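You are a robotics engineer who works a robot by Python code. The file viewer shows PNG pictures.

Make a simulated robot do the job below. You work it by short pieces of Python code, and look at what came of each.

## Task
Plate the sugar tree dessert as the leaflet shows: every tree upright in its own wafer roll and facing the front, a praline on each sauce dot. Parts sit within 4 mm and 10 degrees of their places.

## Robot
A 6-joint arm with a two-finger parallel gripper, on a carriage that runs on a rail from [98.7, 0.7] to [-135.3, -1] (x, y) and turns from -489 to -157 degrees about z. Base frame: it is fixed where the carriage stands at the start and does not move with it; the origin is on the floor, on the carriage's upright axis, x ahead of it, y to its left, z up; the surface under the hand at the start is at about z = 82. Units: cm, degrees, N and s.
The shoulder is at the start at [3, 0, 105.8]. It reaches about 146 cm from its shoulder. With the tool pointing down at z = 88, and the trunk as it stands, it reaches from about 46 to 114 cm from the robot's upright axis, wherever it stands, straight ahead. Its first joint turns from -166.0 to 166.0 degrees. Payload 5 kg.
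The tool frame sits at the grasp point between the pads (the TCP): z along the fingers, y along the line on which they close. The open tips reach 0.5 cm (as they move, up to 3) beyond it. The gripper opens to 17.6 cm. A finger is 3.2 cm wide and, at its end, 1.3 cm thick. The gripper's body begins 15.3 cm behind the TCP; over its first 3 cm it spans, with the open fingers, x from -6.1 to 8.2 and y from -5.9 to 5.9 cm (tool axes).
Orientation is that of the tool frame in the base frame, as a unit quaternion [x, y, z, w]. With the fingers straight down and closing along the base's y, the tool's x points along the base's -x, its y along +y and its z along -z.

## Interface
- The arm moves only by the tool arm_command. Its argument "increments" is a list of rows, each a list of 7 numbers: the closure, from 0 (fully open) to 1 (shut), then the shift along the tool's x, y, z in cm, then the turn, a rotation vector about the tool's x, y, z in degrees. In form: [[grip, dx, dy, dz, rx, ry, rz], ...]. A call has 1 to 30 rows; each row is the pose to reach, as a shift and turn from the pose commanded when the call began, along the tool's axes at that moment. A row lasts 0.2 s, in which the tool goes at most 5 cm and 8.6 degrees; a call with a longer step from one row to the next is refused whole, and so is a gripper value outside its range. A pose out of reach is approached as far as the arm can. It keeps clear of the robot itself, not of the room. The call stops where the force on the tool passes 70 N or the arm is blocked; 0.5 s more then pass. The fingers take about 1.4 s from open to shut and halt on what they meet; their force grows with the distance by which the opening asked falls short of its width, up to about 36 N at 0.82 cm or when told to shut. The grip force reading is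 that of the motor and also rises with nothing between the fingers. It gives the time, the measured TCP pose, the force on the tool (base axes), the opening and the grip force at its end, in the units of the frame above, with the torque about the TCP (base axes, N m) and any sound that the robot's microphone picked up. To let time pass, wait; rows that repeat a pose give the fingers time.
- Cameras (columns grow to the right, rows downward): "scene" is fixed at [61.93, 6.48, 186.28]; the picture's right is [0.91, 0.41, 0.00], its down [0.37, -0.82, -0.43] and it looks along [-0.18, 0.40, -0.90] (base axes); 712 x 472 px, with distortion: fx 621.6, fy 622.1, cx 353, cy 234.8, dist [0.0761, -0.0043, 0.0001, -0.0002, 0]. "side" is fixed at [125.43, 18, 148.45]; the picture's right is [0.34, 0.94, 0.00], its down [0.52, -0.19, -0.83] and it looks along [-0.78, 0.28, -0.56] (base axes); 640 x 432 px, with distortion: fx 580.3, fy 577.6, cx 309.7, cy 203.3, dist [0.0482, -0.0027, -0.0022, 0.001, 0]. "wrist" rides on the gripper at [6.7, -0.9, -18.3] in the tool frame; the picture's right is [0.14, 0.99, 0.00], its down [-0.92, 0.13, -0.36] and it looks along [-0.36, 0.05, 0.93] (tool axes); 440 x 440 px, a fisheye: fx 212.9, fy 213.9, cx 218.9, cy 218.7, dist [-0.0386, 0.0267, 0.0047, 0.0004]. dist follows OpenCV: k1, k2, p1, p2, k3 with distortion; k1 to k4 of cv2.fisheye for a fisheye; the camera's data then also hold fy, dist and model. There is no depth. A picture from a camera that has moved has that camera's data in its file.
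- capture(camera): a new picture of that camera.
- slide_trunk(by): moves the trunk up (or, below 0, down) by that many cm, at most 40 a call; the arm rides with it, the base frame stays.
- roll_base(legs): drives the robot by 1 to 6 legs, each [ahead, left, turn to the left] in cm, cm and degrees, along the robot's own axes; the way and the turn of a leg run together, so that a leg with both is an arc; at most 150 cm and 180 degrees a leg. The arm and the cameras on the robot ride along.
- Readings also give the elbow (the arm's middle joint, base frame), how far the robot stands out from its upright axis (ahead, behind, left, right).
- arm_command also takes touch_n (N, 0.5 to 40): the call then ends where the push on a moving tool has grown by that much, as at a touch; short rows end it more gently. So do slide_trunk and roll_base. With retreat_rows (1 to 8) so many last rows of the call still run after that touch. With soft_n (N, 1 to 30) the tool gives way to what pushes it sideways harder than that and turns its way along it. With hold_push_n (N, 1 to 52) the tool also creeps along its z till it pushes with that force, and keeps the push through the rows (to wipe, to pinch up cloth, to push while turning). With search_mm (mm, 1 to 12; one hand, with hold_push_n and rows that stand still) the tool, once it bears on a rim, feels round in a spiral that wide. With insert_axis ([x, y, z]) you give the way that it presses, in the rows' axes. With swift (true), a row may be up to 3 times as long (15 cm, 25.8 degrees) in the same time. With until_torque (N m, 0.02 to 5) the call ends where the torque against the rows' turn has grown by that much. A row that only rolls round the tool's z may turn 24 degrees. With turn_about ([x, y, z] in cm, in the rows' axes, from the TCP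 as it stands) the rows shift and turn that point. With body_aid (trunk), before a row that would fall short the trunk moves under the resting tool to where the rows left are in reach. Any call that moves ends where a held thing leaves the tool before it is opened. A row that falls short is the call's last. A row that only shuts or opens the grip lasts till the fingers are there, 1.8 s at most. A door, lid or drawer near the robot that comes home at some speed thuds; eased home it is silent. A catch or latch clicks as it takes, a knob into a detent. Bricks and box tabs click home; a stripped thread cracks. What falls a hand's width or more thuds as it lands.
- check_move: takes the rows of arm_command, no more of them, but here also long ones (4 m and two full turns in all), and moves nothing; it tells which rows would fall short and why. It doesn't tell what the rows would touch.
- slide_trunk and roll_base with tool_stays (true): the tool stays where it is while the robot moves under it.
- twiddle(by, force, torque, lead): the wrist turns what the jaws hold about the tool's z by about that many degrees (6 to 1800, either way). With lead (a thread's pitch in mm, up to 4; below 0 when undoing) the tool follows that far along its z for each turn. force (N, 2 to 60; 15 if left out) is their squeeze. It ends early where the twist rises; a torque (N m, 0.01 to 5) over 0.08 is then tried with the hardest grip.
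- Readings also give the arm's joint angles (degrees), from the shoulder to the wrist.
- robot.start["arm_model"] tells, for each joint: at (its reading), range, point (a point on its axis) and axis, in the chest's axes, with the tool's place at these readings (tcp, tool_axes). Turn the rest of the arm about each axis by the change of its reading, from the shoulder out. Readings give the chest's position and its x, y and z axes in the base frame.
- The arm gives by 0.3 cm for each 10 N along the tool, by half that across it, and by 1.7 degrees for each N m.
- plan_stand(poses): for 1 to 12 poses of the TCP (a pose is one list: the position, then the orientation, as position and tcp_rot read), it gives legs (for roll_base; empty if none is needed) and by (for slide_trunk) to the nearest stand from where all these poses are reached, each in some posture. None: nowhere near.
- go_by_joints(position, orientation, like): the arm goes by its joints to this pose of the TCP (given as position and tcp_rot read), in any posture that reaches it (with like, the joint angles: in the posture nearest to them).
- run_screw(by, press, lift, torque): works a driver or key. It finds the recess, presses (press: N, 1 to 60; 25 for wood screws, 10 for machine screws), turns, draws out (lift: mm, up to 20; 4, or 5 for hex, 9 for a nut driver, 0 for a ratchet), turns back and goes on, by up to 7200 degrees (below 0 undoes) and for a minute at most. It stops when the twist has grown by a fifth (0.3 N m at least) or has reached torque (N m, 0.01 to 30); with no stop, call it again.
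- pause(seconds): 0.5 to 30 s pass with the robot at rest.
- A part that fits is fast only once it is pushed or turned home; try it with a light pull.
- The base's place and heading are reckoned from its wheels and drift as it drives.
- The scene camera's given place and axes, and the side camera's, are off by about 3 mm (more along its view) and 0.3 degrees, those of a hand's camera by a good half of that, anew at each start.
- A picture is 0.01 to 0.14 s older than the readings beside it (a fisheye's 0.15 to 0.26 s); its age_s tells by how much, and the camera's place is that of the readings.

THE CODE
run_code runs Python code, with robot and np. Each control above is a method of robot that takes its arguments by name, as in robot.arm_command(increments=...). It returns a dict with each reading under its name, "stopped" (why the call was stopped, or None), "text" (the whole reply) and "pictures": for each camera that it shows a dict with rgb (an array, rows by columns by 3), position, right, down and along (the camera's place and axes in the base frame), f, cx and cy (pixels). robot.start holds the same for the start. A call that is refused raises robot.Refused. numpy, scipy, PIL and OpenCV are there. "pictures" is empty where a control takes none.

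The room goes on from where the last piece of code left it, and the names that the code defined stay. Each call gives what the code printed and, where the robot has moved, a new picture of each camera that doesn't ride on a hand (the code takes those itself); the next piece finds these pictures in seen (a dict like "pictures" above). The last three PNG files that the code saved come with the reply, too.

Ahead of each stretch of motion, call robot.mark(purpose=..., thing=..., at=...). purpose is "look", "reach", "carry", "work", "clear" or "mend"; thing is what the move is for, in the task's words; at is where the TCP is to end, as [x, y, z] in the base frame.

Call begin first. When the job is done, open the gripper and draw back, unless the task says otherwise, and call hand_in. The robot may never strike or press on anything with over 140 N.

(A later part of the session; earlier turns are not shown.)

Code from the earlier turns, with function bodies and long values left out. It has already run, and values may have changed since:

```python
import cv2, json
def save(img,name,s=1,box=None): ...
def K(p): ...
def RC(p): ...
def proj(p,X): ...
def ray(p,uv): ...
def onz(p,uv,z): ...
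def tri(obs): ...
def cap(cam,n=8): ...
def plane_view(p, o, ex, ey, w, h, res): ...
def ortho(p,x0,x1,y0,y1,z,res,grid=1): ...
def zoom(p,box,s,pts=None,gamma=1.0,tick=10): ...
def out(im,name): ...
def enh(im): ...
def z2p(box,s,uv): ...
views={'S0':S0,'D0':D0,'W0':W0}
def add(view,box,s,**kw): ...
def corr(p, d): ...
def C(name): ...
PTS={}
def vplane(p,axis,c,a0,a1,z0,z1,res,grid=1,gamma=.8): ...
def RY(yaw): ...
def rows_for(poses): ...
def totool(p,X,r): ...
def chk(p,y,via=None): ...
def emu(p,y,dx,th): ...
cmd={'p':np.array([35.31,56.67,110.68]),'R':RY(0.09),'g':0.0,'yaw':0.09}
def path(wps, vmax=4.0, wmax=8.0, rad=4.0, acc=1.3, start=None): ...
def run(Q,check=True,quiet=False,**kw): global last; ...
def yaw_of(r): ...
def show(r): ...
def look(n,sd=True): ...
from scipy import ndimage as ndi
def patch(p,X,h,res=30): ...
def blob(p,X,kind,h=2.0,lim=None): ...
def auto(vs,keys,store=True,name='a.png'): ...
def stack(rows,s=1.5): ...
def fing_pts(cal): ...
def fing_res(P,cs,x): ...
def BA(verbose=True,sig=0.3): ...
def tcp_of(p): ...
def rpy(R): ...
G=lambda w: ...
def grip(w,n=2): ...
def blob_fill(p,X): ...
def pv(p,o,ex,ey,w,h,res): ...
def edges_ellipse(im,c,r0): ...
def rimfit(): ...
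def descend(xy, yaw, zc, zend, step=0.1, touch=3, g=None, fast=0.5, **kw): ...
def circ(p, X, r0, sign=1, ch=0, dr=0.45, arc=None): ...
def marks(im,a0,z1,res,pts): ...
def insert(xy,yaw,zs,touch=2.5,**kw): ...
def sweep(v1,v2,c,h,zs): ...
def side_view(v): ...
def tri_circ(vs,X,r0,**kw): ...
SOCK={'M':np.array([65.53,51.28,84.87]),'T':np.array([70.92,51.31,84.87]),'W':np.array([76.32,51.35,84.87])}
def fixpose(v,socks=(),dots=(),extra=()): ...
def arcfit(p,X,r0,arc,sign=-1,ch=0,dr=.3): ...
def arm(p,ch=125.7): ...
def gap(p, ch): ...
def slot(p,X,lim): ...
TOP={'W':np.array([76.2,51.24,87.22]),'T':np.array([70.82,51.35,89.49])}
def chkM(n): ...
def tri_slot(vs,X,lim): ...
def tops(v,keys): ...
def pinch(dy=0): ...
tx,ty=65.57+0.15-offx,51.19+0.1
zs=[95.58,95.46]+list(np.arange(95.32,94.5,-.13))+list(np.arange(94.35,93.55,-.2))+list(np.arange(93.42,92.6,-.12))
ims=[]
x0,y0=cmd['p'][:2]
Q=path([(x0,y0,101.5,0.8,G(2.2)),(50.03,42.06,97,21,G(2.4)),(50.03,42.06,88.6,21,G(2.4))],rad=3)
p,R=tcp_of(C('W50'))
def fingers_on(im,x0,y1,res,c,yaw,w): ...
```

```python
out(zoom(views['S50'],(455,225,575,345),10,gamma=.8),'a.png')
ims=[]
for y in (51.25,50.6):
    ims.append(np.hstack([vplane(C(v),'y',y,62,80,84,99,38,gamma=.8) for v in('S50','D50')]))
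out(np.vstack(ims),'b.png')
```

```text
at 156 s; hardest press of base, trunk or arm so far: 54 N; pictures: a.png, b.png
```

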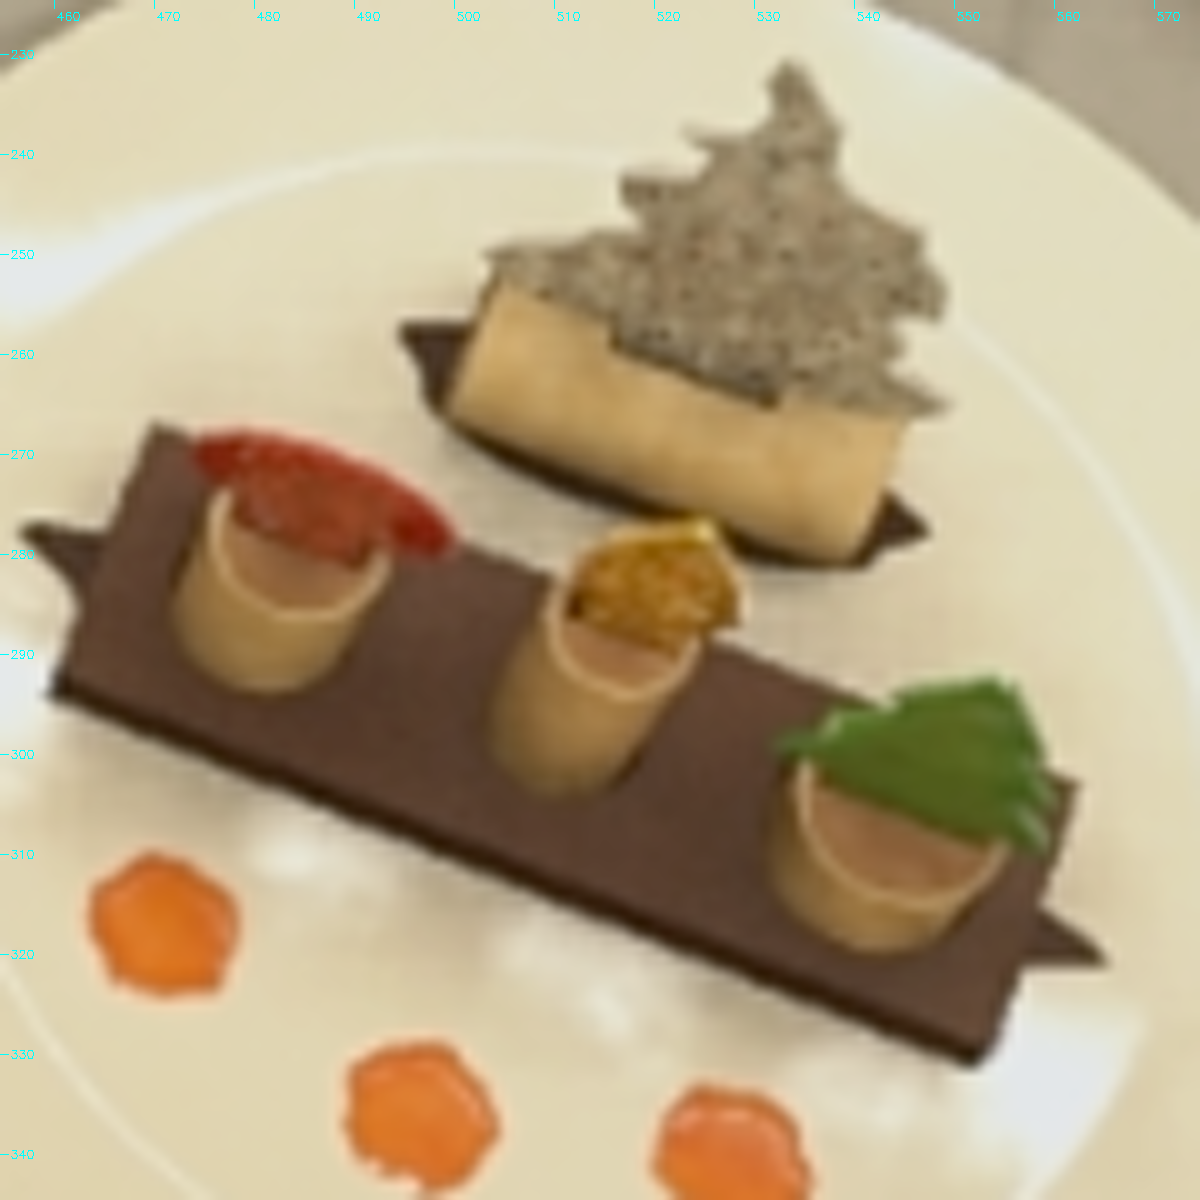

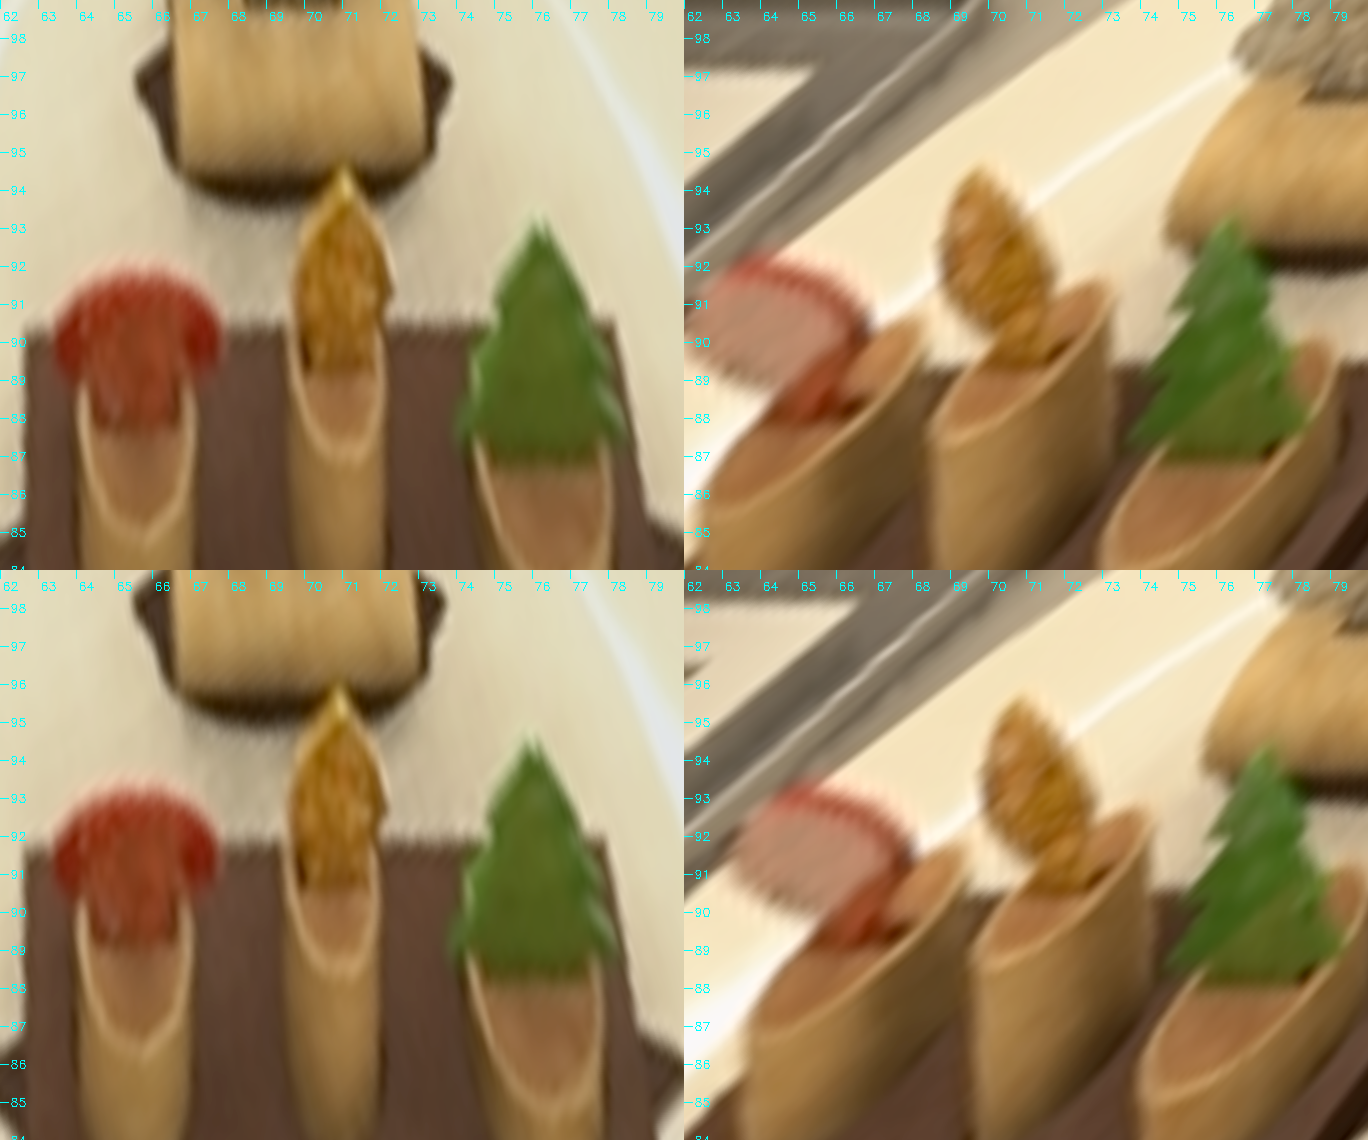

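```python
robot.mark(purpose='mend',thing='red sugar tree',at=[65.6,52.2,94.6])
Q=path([(50.03,42.06,97,18,G(2.1)),(65.65,50.8,99.5,0.6,G(1.8)),(65.65,50.8,97.0,0.6,G(1.8))],rad=3); print(len(Q)); print(Q[-6:])
r=run(Q); look(51)
p,R=tcp_of(C('W51')); print(p,rpy(R))
out(zoom(views['W51'],(160,130,280,270),8),'a.png')
out(zoom(views['D51'],(345,225,425,320),11,gamma=.7),'c.png')
```

```text
10
[[55.88 45.33 97.94 11.48  0.89]
 [59.15 47.16 98.46  7.84  0.89]
 [62.34 48.95 98.97  4.29  0.89]
 [64.74 50.29 99.14  1.61  0.9 ]
 [65.65 50.8  97.92  0.6   0.9 ]
 [65.65 50.8  97.    0.6   0.9 ]]
t 158.9 pos [65.64, 50.85, 97.05] cmd [65.65 50.8  97.  ] rpy [0.  0.  0.8] F [0.1, -0.8, -0.4] T [-0.02, -0.04, -0.01] w 1.76 ff 0.1 []
[65.56 50.9  97.  ] [-0.09  0.1   0.83]
at 159 s; hardest press of base, trunk or arm so far: 54 N; pictures: scene, side, a.png, c.png
```

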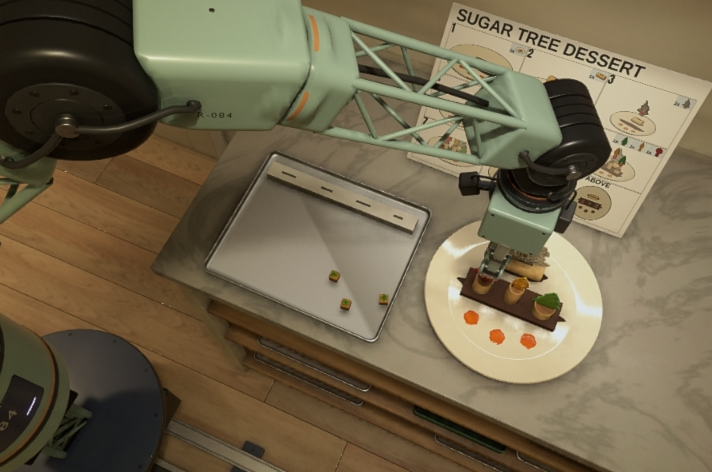

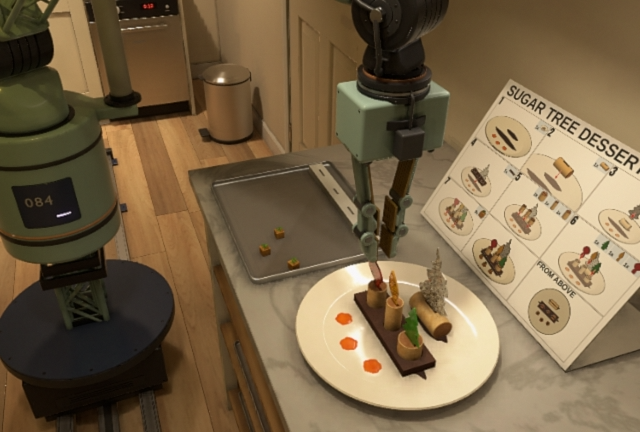

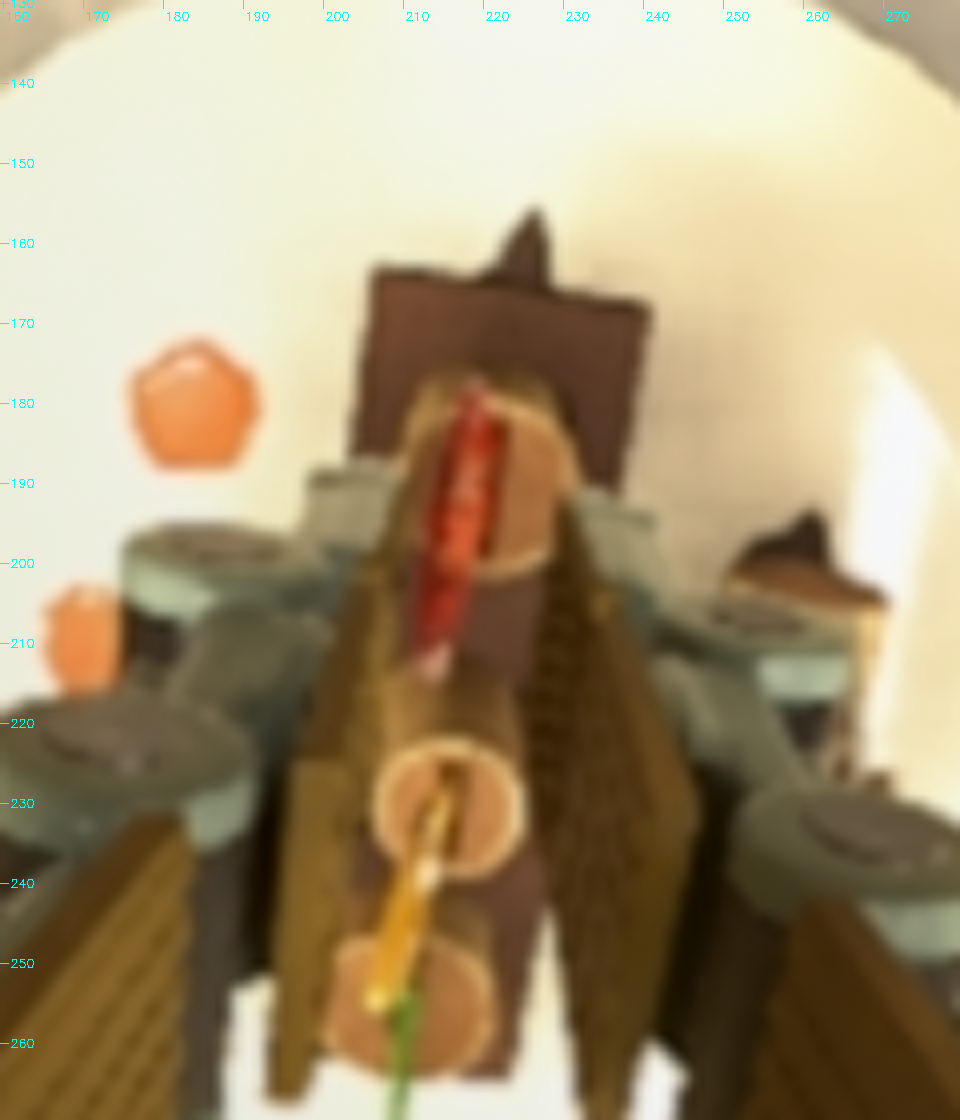

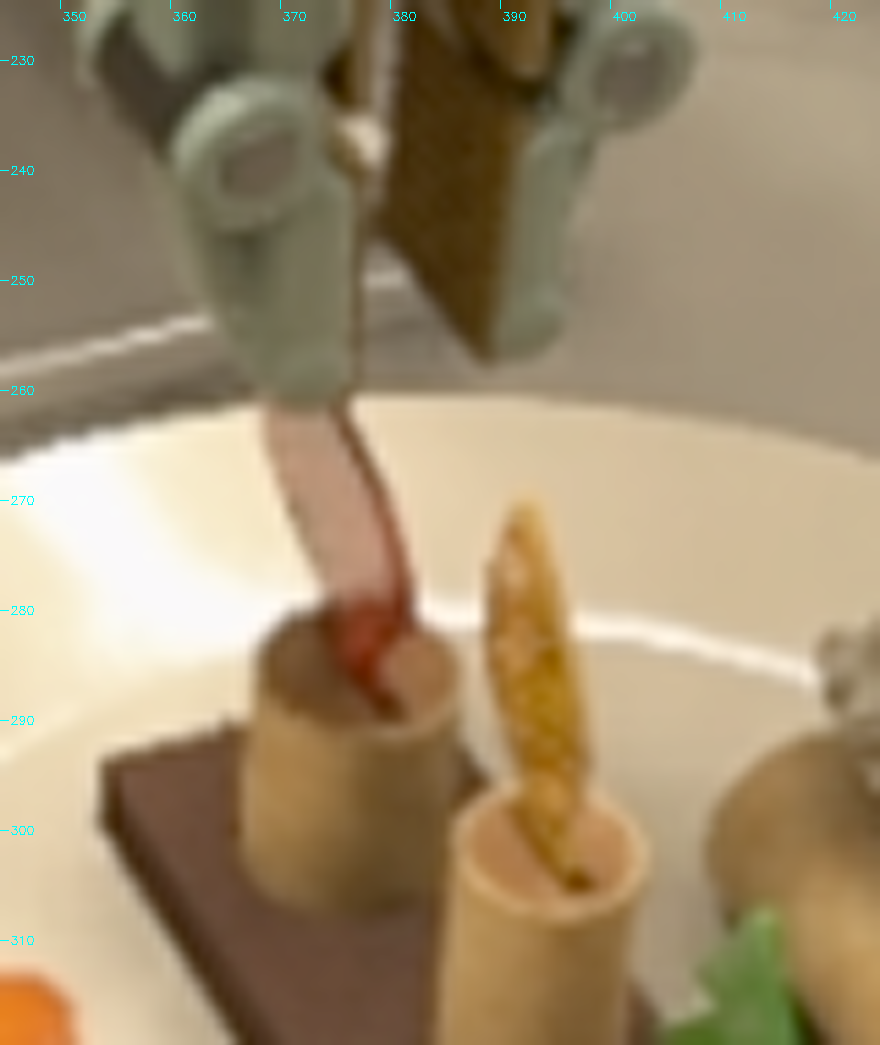

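```python
w=C('W51'); print(tcp_of(w)[0])
out(zoom(views['W51'],(120,130,340,350),4,gamma=.8,tick=20),'w.png')
a=vplane(C('S51'),'y',51.25,61,81,83,101,45); b=vplane(C('D51'),'y',51.25,61,81,83,101,45)
out(np.hstack([a,b]),'sd.png')
out(np.hstack([cv2.resize(views['S51']['rgb'],None,fx=1.2,fy=1.2)[:518],cv2.resize(views['D51']['rgb'],None,fx=1.2,fy=1.2)[:518]]),'full.png')
```

```text
[65.56 50.9  97.  ]
at 159 s; hardest press of base, trunk or arm so far: 54 N; pictures: w.png, sd.png, full.png
```

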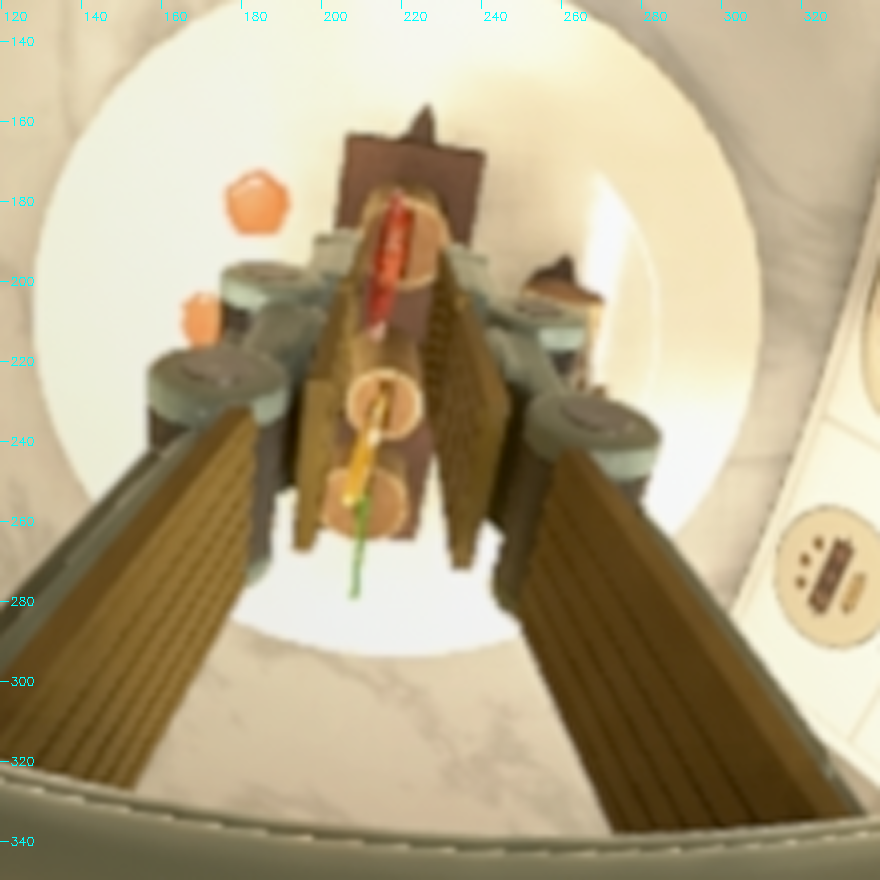

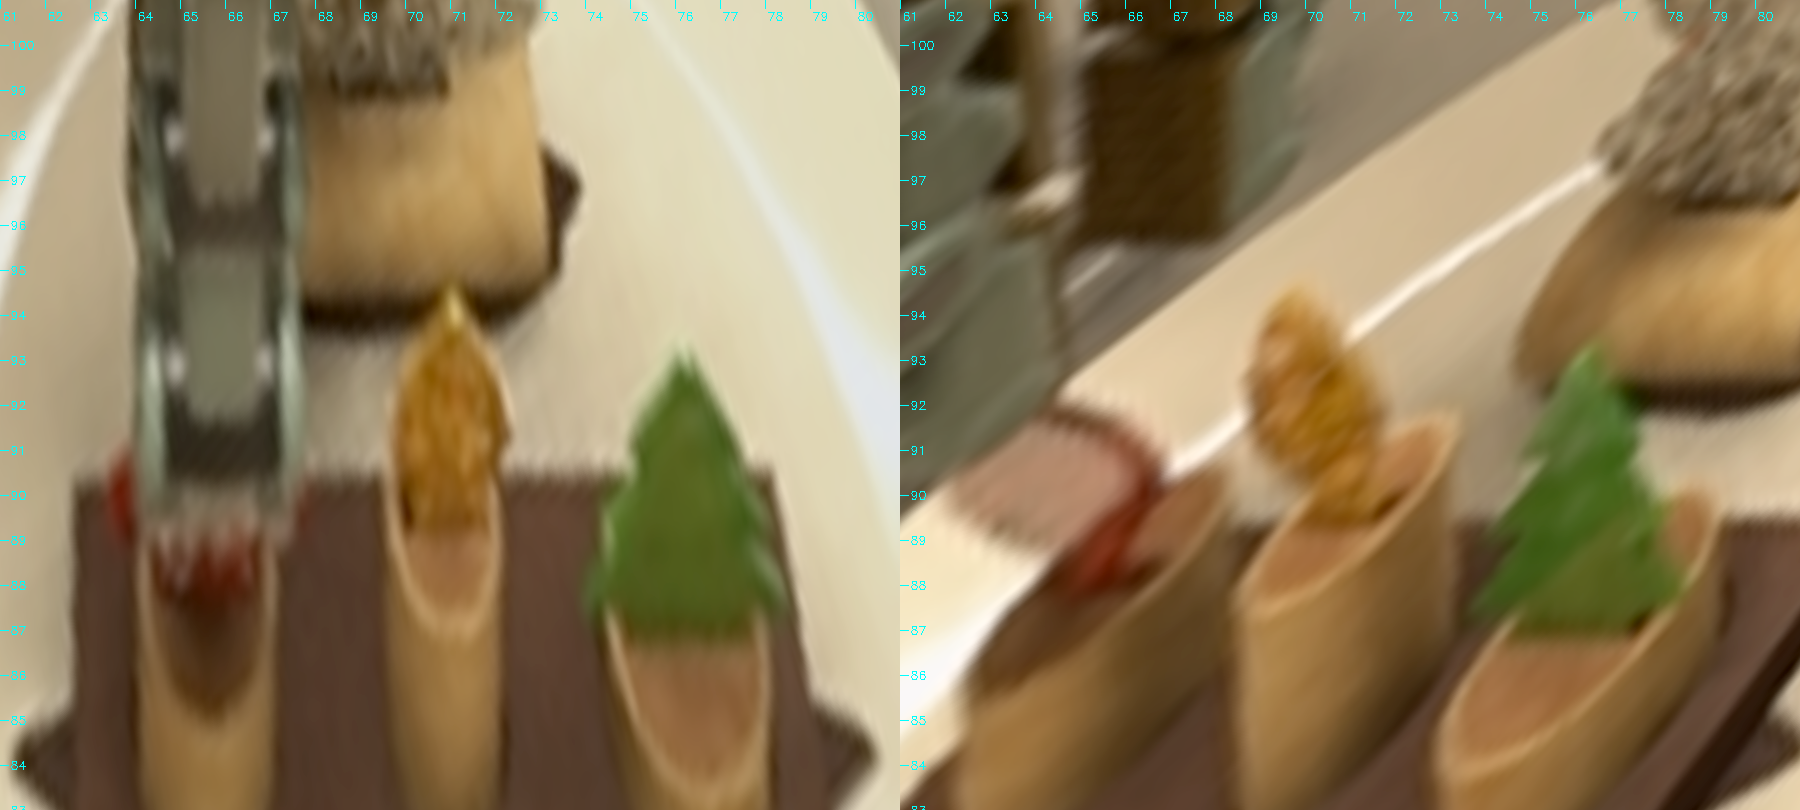

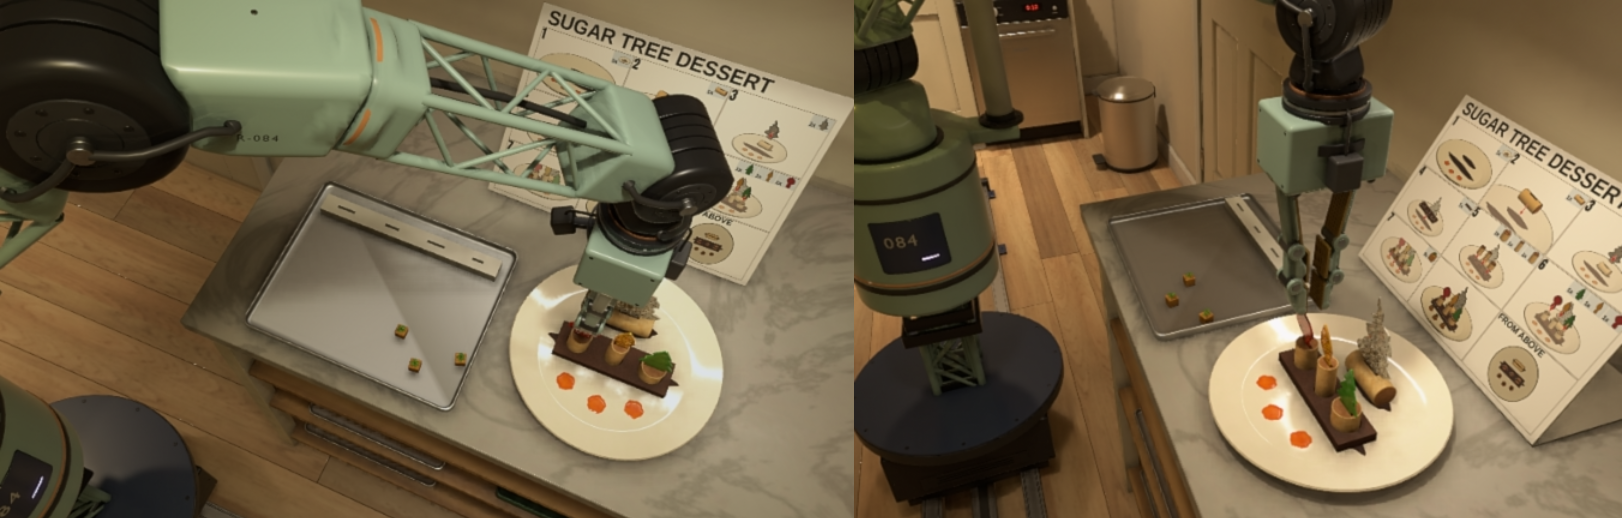

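```python
robot.mark(purpose='mend',thing='red sugar tree',at=[65.6,52.1,94.6])
g=cmd['g']
Q=[[65.65,50.8,z,0.6,g] for z in (96.5,95.8,95.2,94.8)]+[[65.65,y,94.6,0.6,g] for y in (50.9,51.15,51.4,51.65,51.85,51.95)]
run(np.array(Q),touch_n=2.5)
look(52)
print(tcp_of(C('W52'))[0])
out(zoom(views['W52'],(150,140,290,300),6,gamma=.8,tick=20),'w.png')
a=vplane(C('S52'),'y',51.25,61,81,83,101,45); b=vplane(C('D52'),'y',51.25,61,81,83,101,45)
out(np.hstack([a,b]),'sd.png')
```

```text
t 161.4 pos [65.5, 52.02, 94.65] cmd [65.65 51.95 94.6 ] rpy [-0.   -0.34  0.92] F [-0.3, 0.0, -0.2] T [-0.03, 0.0, -0.01] w 1.76 ff 0.2 []
[65.61 51.98 94.68]
at 161 s; hardest press of base, trunk or arm so far: 54 N; pictures: scene, side, w.png, sd.png
```

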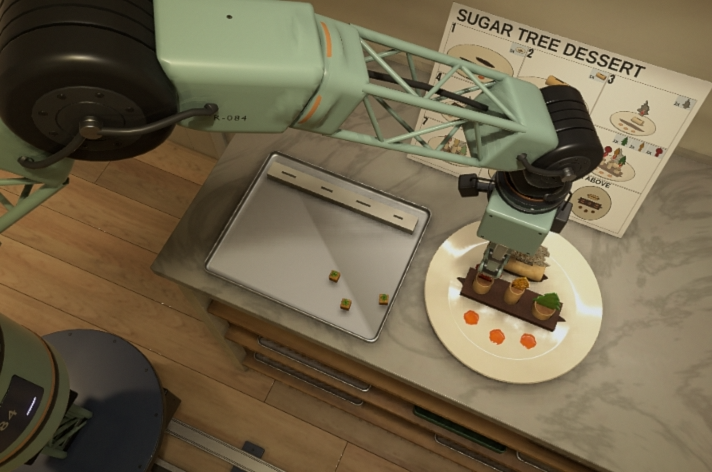

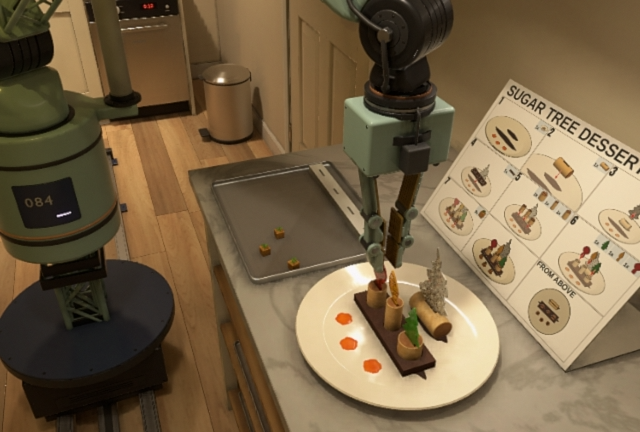

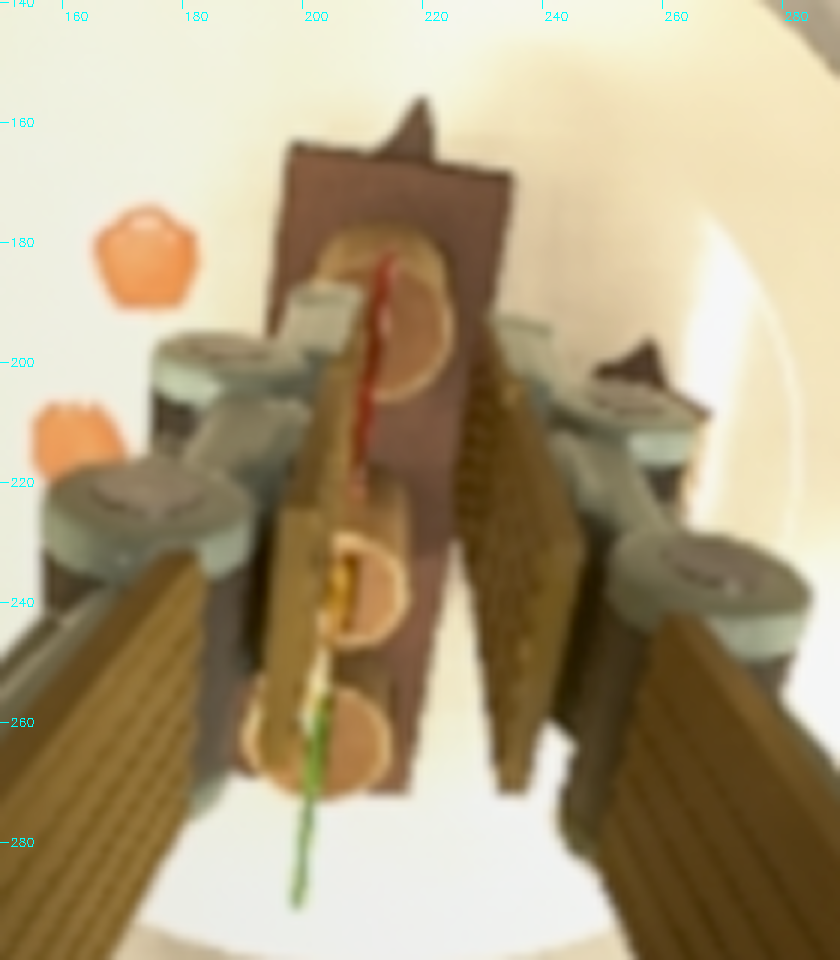

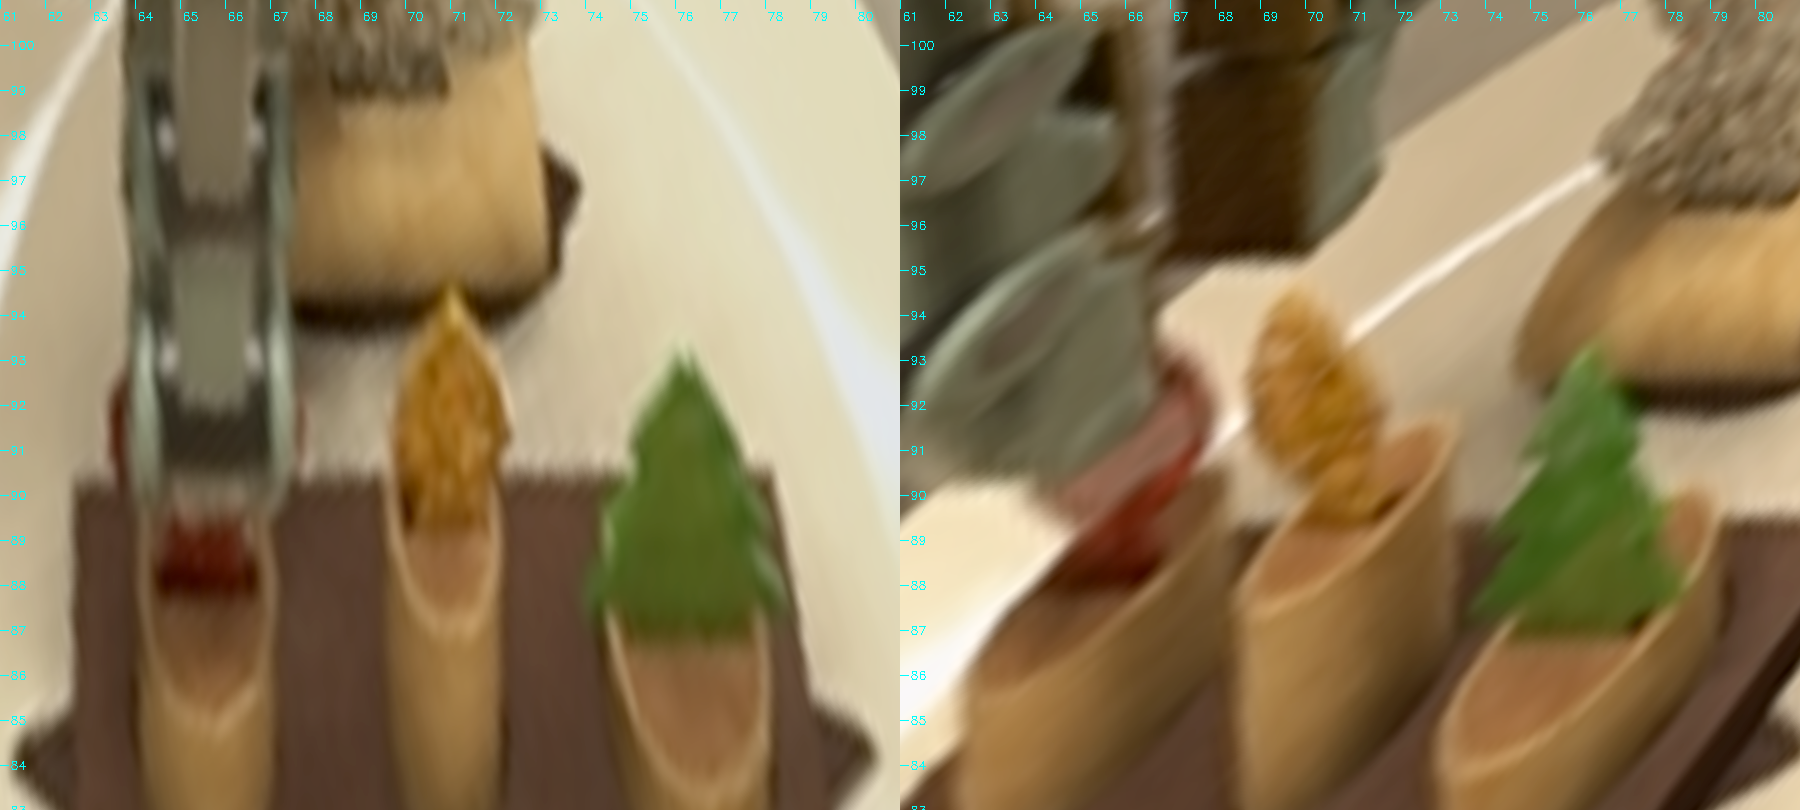

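```python
print(PTS,TOP,SOCK)
w=C('W52'); print(w['position'])
out(np.hstack([ortho(w,62,69,48,55,88.29,100),ortho(w,62,69,48,55,92.5,100)]),'o.png')
```

```text
{'dot1': array([65.99, 45.54, 83.58]), 'dot2': array([71.  , 44.19, 83.58]), 'dot3': array([76.  , 45.64, 83.61]), 'Ll': array([61.19, 51.47, 83.55]), 'Lr': array([80.67, 51.64, 83.55]), 'Sl': array([66.06, 57.85, 83.54]), 'Sr': array([75.72, 58.  , 83.54]), 'rM': array([25.51, 71.7 , 86.76]), 'rW': array([35.46, 66.76, 85.77]), 'rT': array([24.71, 32.67, 87.94]), 'log': array([24.74, 53.9 , 85.87]), 'sW': array([15.71, 59.91, 83.88]), 'sT': array([14.93, 54.6 , 83.89]), 'sM': array([14.12, 49.31, 83.81]), 'p1': array([41.39, 42.93, 84.59]), 'p2': array([45.4 , 38.94, 84.62]), 'p3': array([51.01, 42.47, 84.61]), 'bigtip': array([23.78, 58.32, 95.28]), 'gtip': array([40.25, 57.89, 90.62]), 'rk1': array([50.74, 59.29, 84.54]), 'rk2': array([50.76, 56.33, 84.69]), 'rk3': array([20.96, 56.32, 84.55]), 'b1': array([11.18, 46.87, 83.66]), 'b2': array([13.59, 63.16, 83.63]), 'log2': array([70.81, 57.7 , 86.52]), 'rs1': array([24.8 , 57.78, 84.55])} {'W': array([76.22, 51.25, 87.21]), 'T': array([70.83, 51.35, 89.49]), 'M': array([65.57, 51.19, 88.29])} {'M': array([65.52, 51.27, 84.87]), 'T': array([70.91, 51.28, 84.87]), 'W': array([76.32, 51.35, 84.87])}
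[ 59.03  51.01 112.99]
at 161 s; hardest press of base, trunk or arm so far: 54 N; pictures: o.png
```

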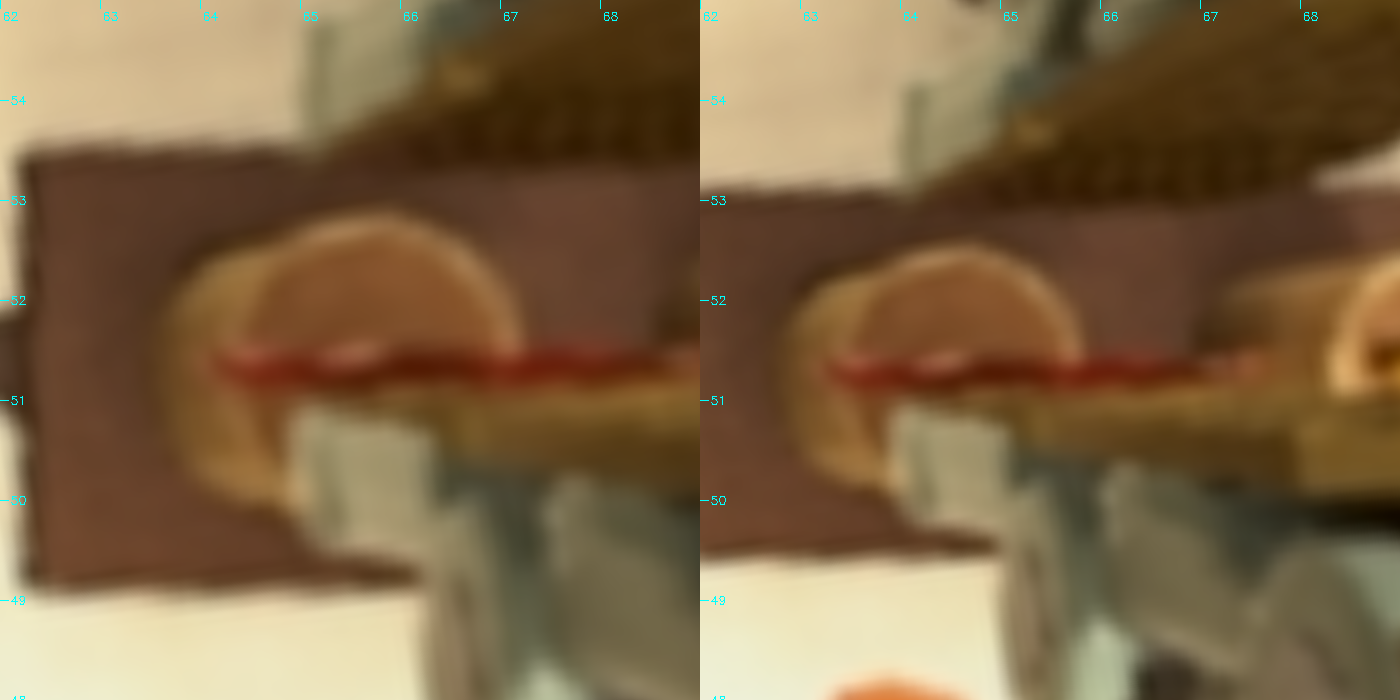

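```python
for v in ['W51','W52']:
    w=C(v)
    print(v,'M',arcfit(w,TOP['M'],1.53,(15,110)),'T',arcfit(w,TOP['T'],1.28,(10,170)),'W',arcfit(w,TOP['W'],1.78,(10,110)),'dot1',blob_fill(w,PTS['dot1']))
def redprof(w,z,xs,y0=50,y1=52.5):
    o=[]
    for x in xs:
        ys=np.arange(y0,y1,.02); Q=np.c_[np.full(len(ys),x),ys,np.full(len(ys),z)]
        c=np.array([ndi.map_coordinates(w['f32'][...,k],proj(w,Q)[:,::-1].T,order=3) for k in range(3)])
        d=c[1]/c[0]; d=np.clip(np.median(d)*.8-d,0,None); o.append((d*ys).sum()/d.sum())
    return np.round(o,2)
print(redprof(C('W52'),92.5,[63.5,64,64.5,65,65.5,66,66.5]))
```

```text
W51 M (array([65.59, 51.24, 88.29]), 0.023) T (array([70.81, 51.41, 89.49]), 0.012) W (array([76.25, 51.3 , 87.21]), 0.034) dot1 (array([66.01, 45.71, 83.58]), np.float64(4.941111111111111))
W52 M (array([65.72, 51.33, 88.29]), 0.007) T (array([70.99, 51.49, 89.49]), 0.017) W (array([76.33, 51.39, 87.21]), 0.043) dot1 (array([66.11, 45.72, 83.58]), np.float64(5.104444444444445))
[51.22 51.25 51.19 51.28 51.25 51.29 51.28]
at 161 s; hardest press of base, trunk or arm so far: 54 N; pictures: none, as the robot has not moved
```

```python
g=cmd['g']
Q=[[65.65,y,94.6,0.6,g] for y in (52.07,52.19,52.28,52.31)]
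run(np.array(Q),touch_n=2.5)
look(53)
w=C('W53'); print(tcp_of(w)[0])
print('M',arcfit(w,TOP['M'],1.53,(15,110)),'T',arcfit(w,TOP['T'],1.28,(10,170)),'W',arcfit(w,TOP['W'],1.78,(10,110)),'dot1',blob_fill(w,PTS['dot1']))
print(redprof(w,92.5,[63.5,64,64.5,65,65.5,66,66.5],50.3,52.8))
out(np.hstack([ortho(w,62,69,48,55,88.29,100),ortho(w,62,69,48,55,92.5,100)]),'o.png')
a=vplane(C('S53'),'y',51.25,61,81,83,101,45); b=vplane(C('D53'),'y',51.25,61,81,83,101,45)
out(np.hstack([a,b]),'sd.png')
```

```text
t 162.5 pos [65.5, 52.36, 94.67] cmd [65.65 52.31 94.6 ] rpy [-0.   -0.34  0.92] F [0.0, -0.7, 0.3] T [-0.02, 0.0, -0.01] w 1.76 ff 0.1 []
[65.56 52.34 94.65]
M (array([65.7 , 51.24, 88.29]), 0.012) T (array([70.95, 51.44, 89.49]), 0.011) W (array([76.34, 51.33, 87.21]), 0.02) dot1 (array([66.08, 45.64, 83.58]), np.float64(5.03))
[51.53 51.62 51.71 51.65 51.64 51.8  51.72]
at 163 s; hardest press of base, trunk or arm so far: 54 N; pictures: scene, side, o.png, sd.png
```

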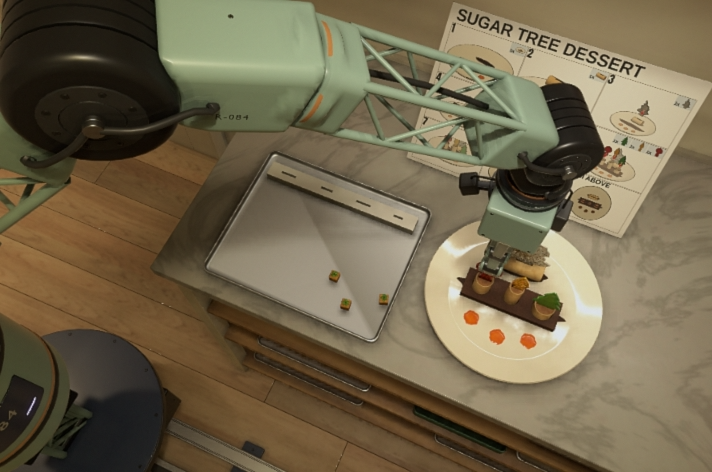

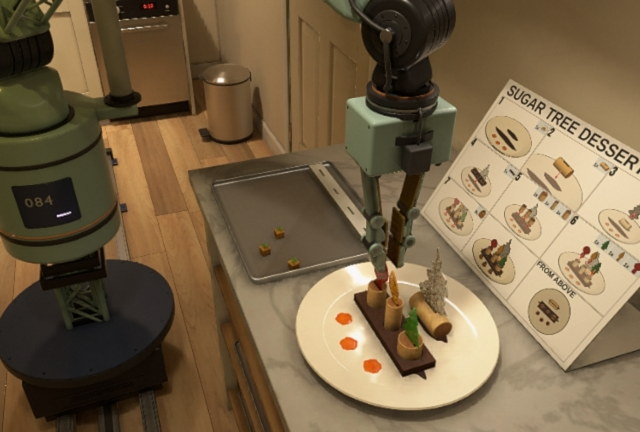

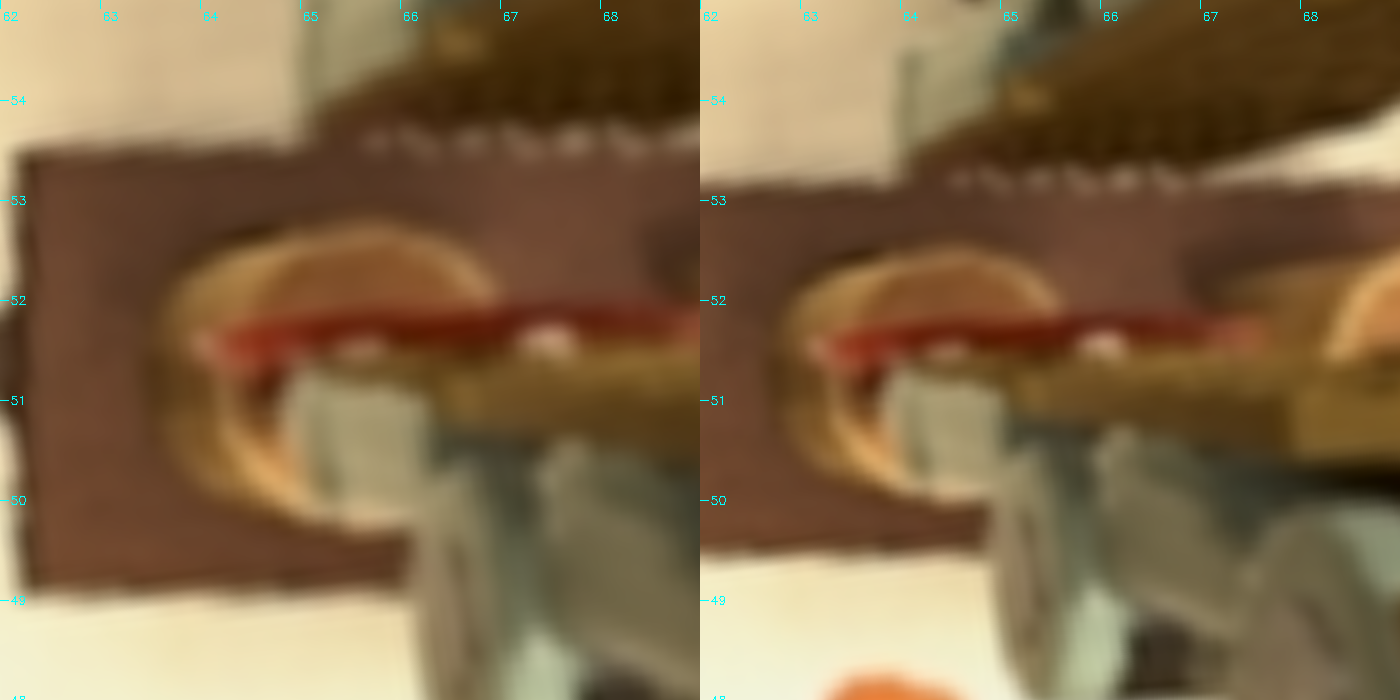

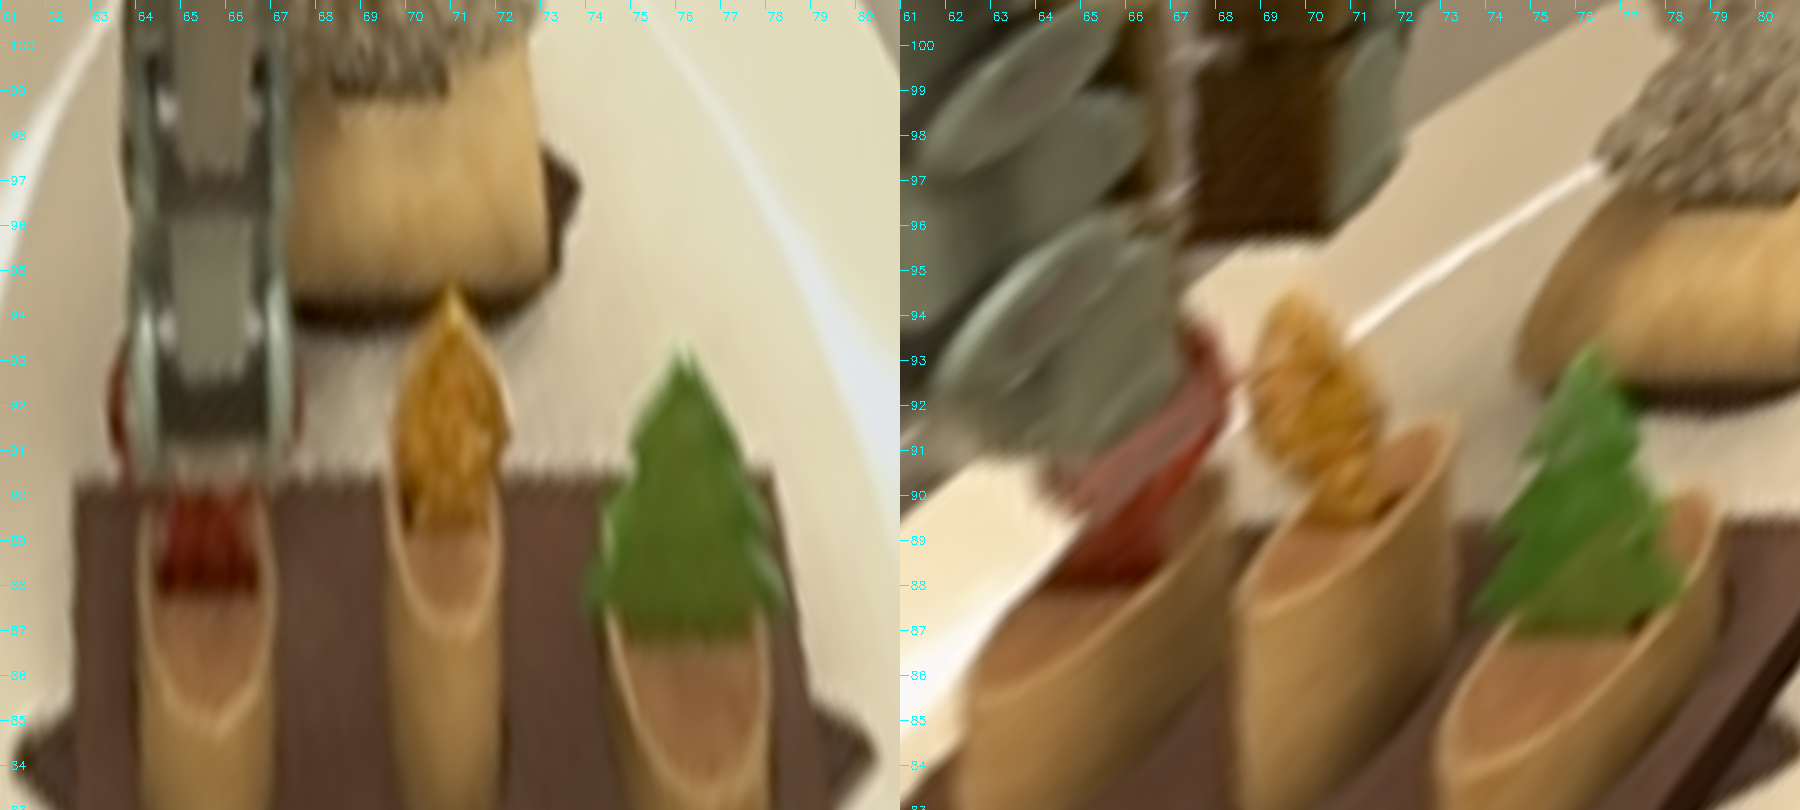

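```python
g=cmd['g']
robot.mark(purpose='mend',thing='amber sugar tree',at=[70.9,50.95,99.2])
Q=path([(65.65,51.8,94.9,0.6,g),(65.65,51.7,97.3,0.6,g),(67.0,51.3,99.8,0.6,g),(71.0,50.92,99.3,0.6,g)],vmax=1.8,rad=1.2,acc=0.5)
print(Q[:,:3])
run(Q)
look(54)
w=C('W54'); print(tcp_of(w)[0])
print('T',arcfit(w,TOP['T'],1.28,(10,170)),'W',arcfit(w,TOP['W'],1.78,(10,170)),'dot1',blob_fill(w,PTS['dot1']),'dot2',blob_fill(w,PTS['dot2']))
out(zoom(views['W54'],(150,120,290,300),5,gamma=.8,tick=20),'w.png')
a=vplane(C('S54'),'y',51.25,61,81,83,101,45); b=vplane(C('D54'),'y',51.25,61,81,83,101,45)
out(np.hstack([a,b]),'sd.png')
```

```text
[[65.65 51.97 94.84]
 [65.65 51.78 95.67]
 [65.72 51.7  96.94]
 [66.31 51.51 98.52]
 [67.5  51.26 99.62]
 [68.9  51.12 99.56]
 [69.95 51.02 99.43]
 [70.65 50.95 99.34]
 [71.   50.92 99.3 ]]
t 164.6 pos [70.97, 50.91, 99.62] cmd [71.   50.92 99.3 ] rpy [ 0.11 -0.    0.92] F [-0.8, 0.1, -1.2] T [-0.02, 0.02, 0.0] w 1.76 ff 0.1 []
[70.87 50.96 99.58]
T (array([71.14, 51.4 , 89.49]), 0.023) W (array([76.56, 51.3 , 87.21]), 0.069) dot1 (array([66.32, 45.63, 83.58]), np.float64(5.974444444444444)) dot2 (array([71.35, 44.23, 83.58]), np.float64(4.937777777777778))
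at 165 s; hardest press of base, trunk or arm so far: 54 N; pictures: scene, side, w.png, sd.png
```

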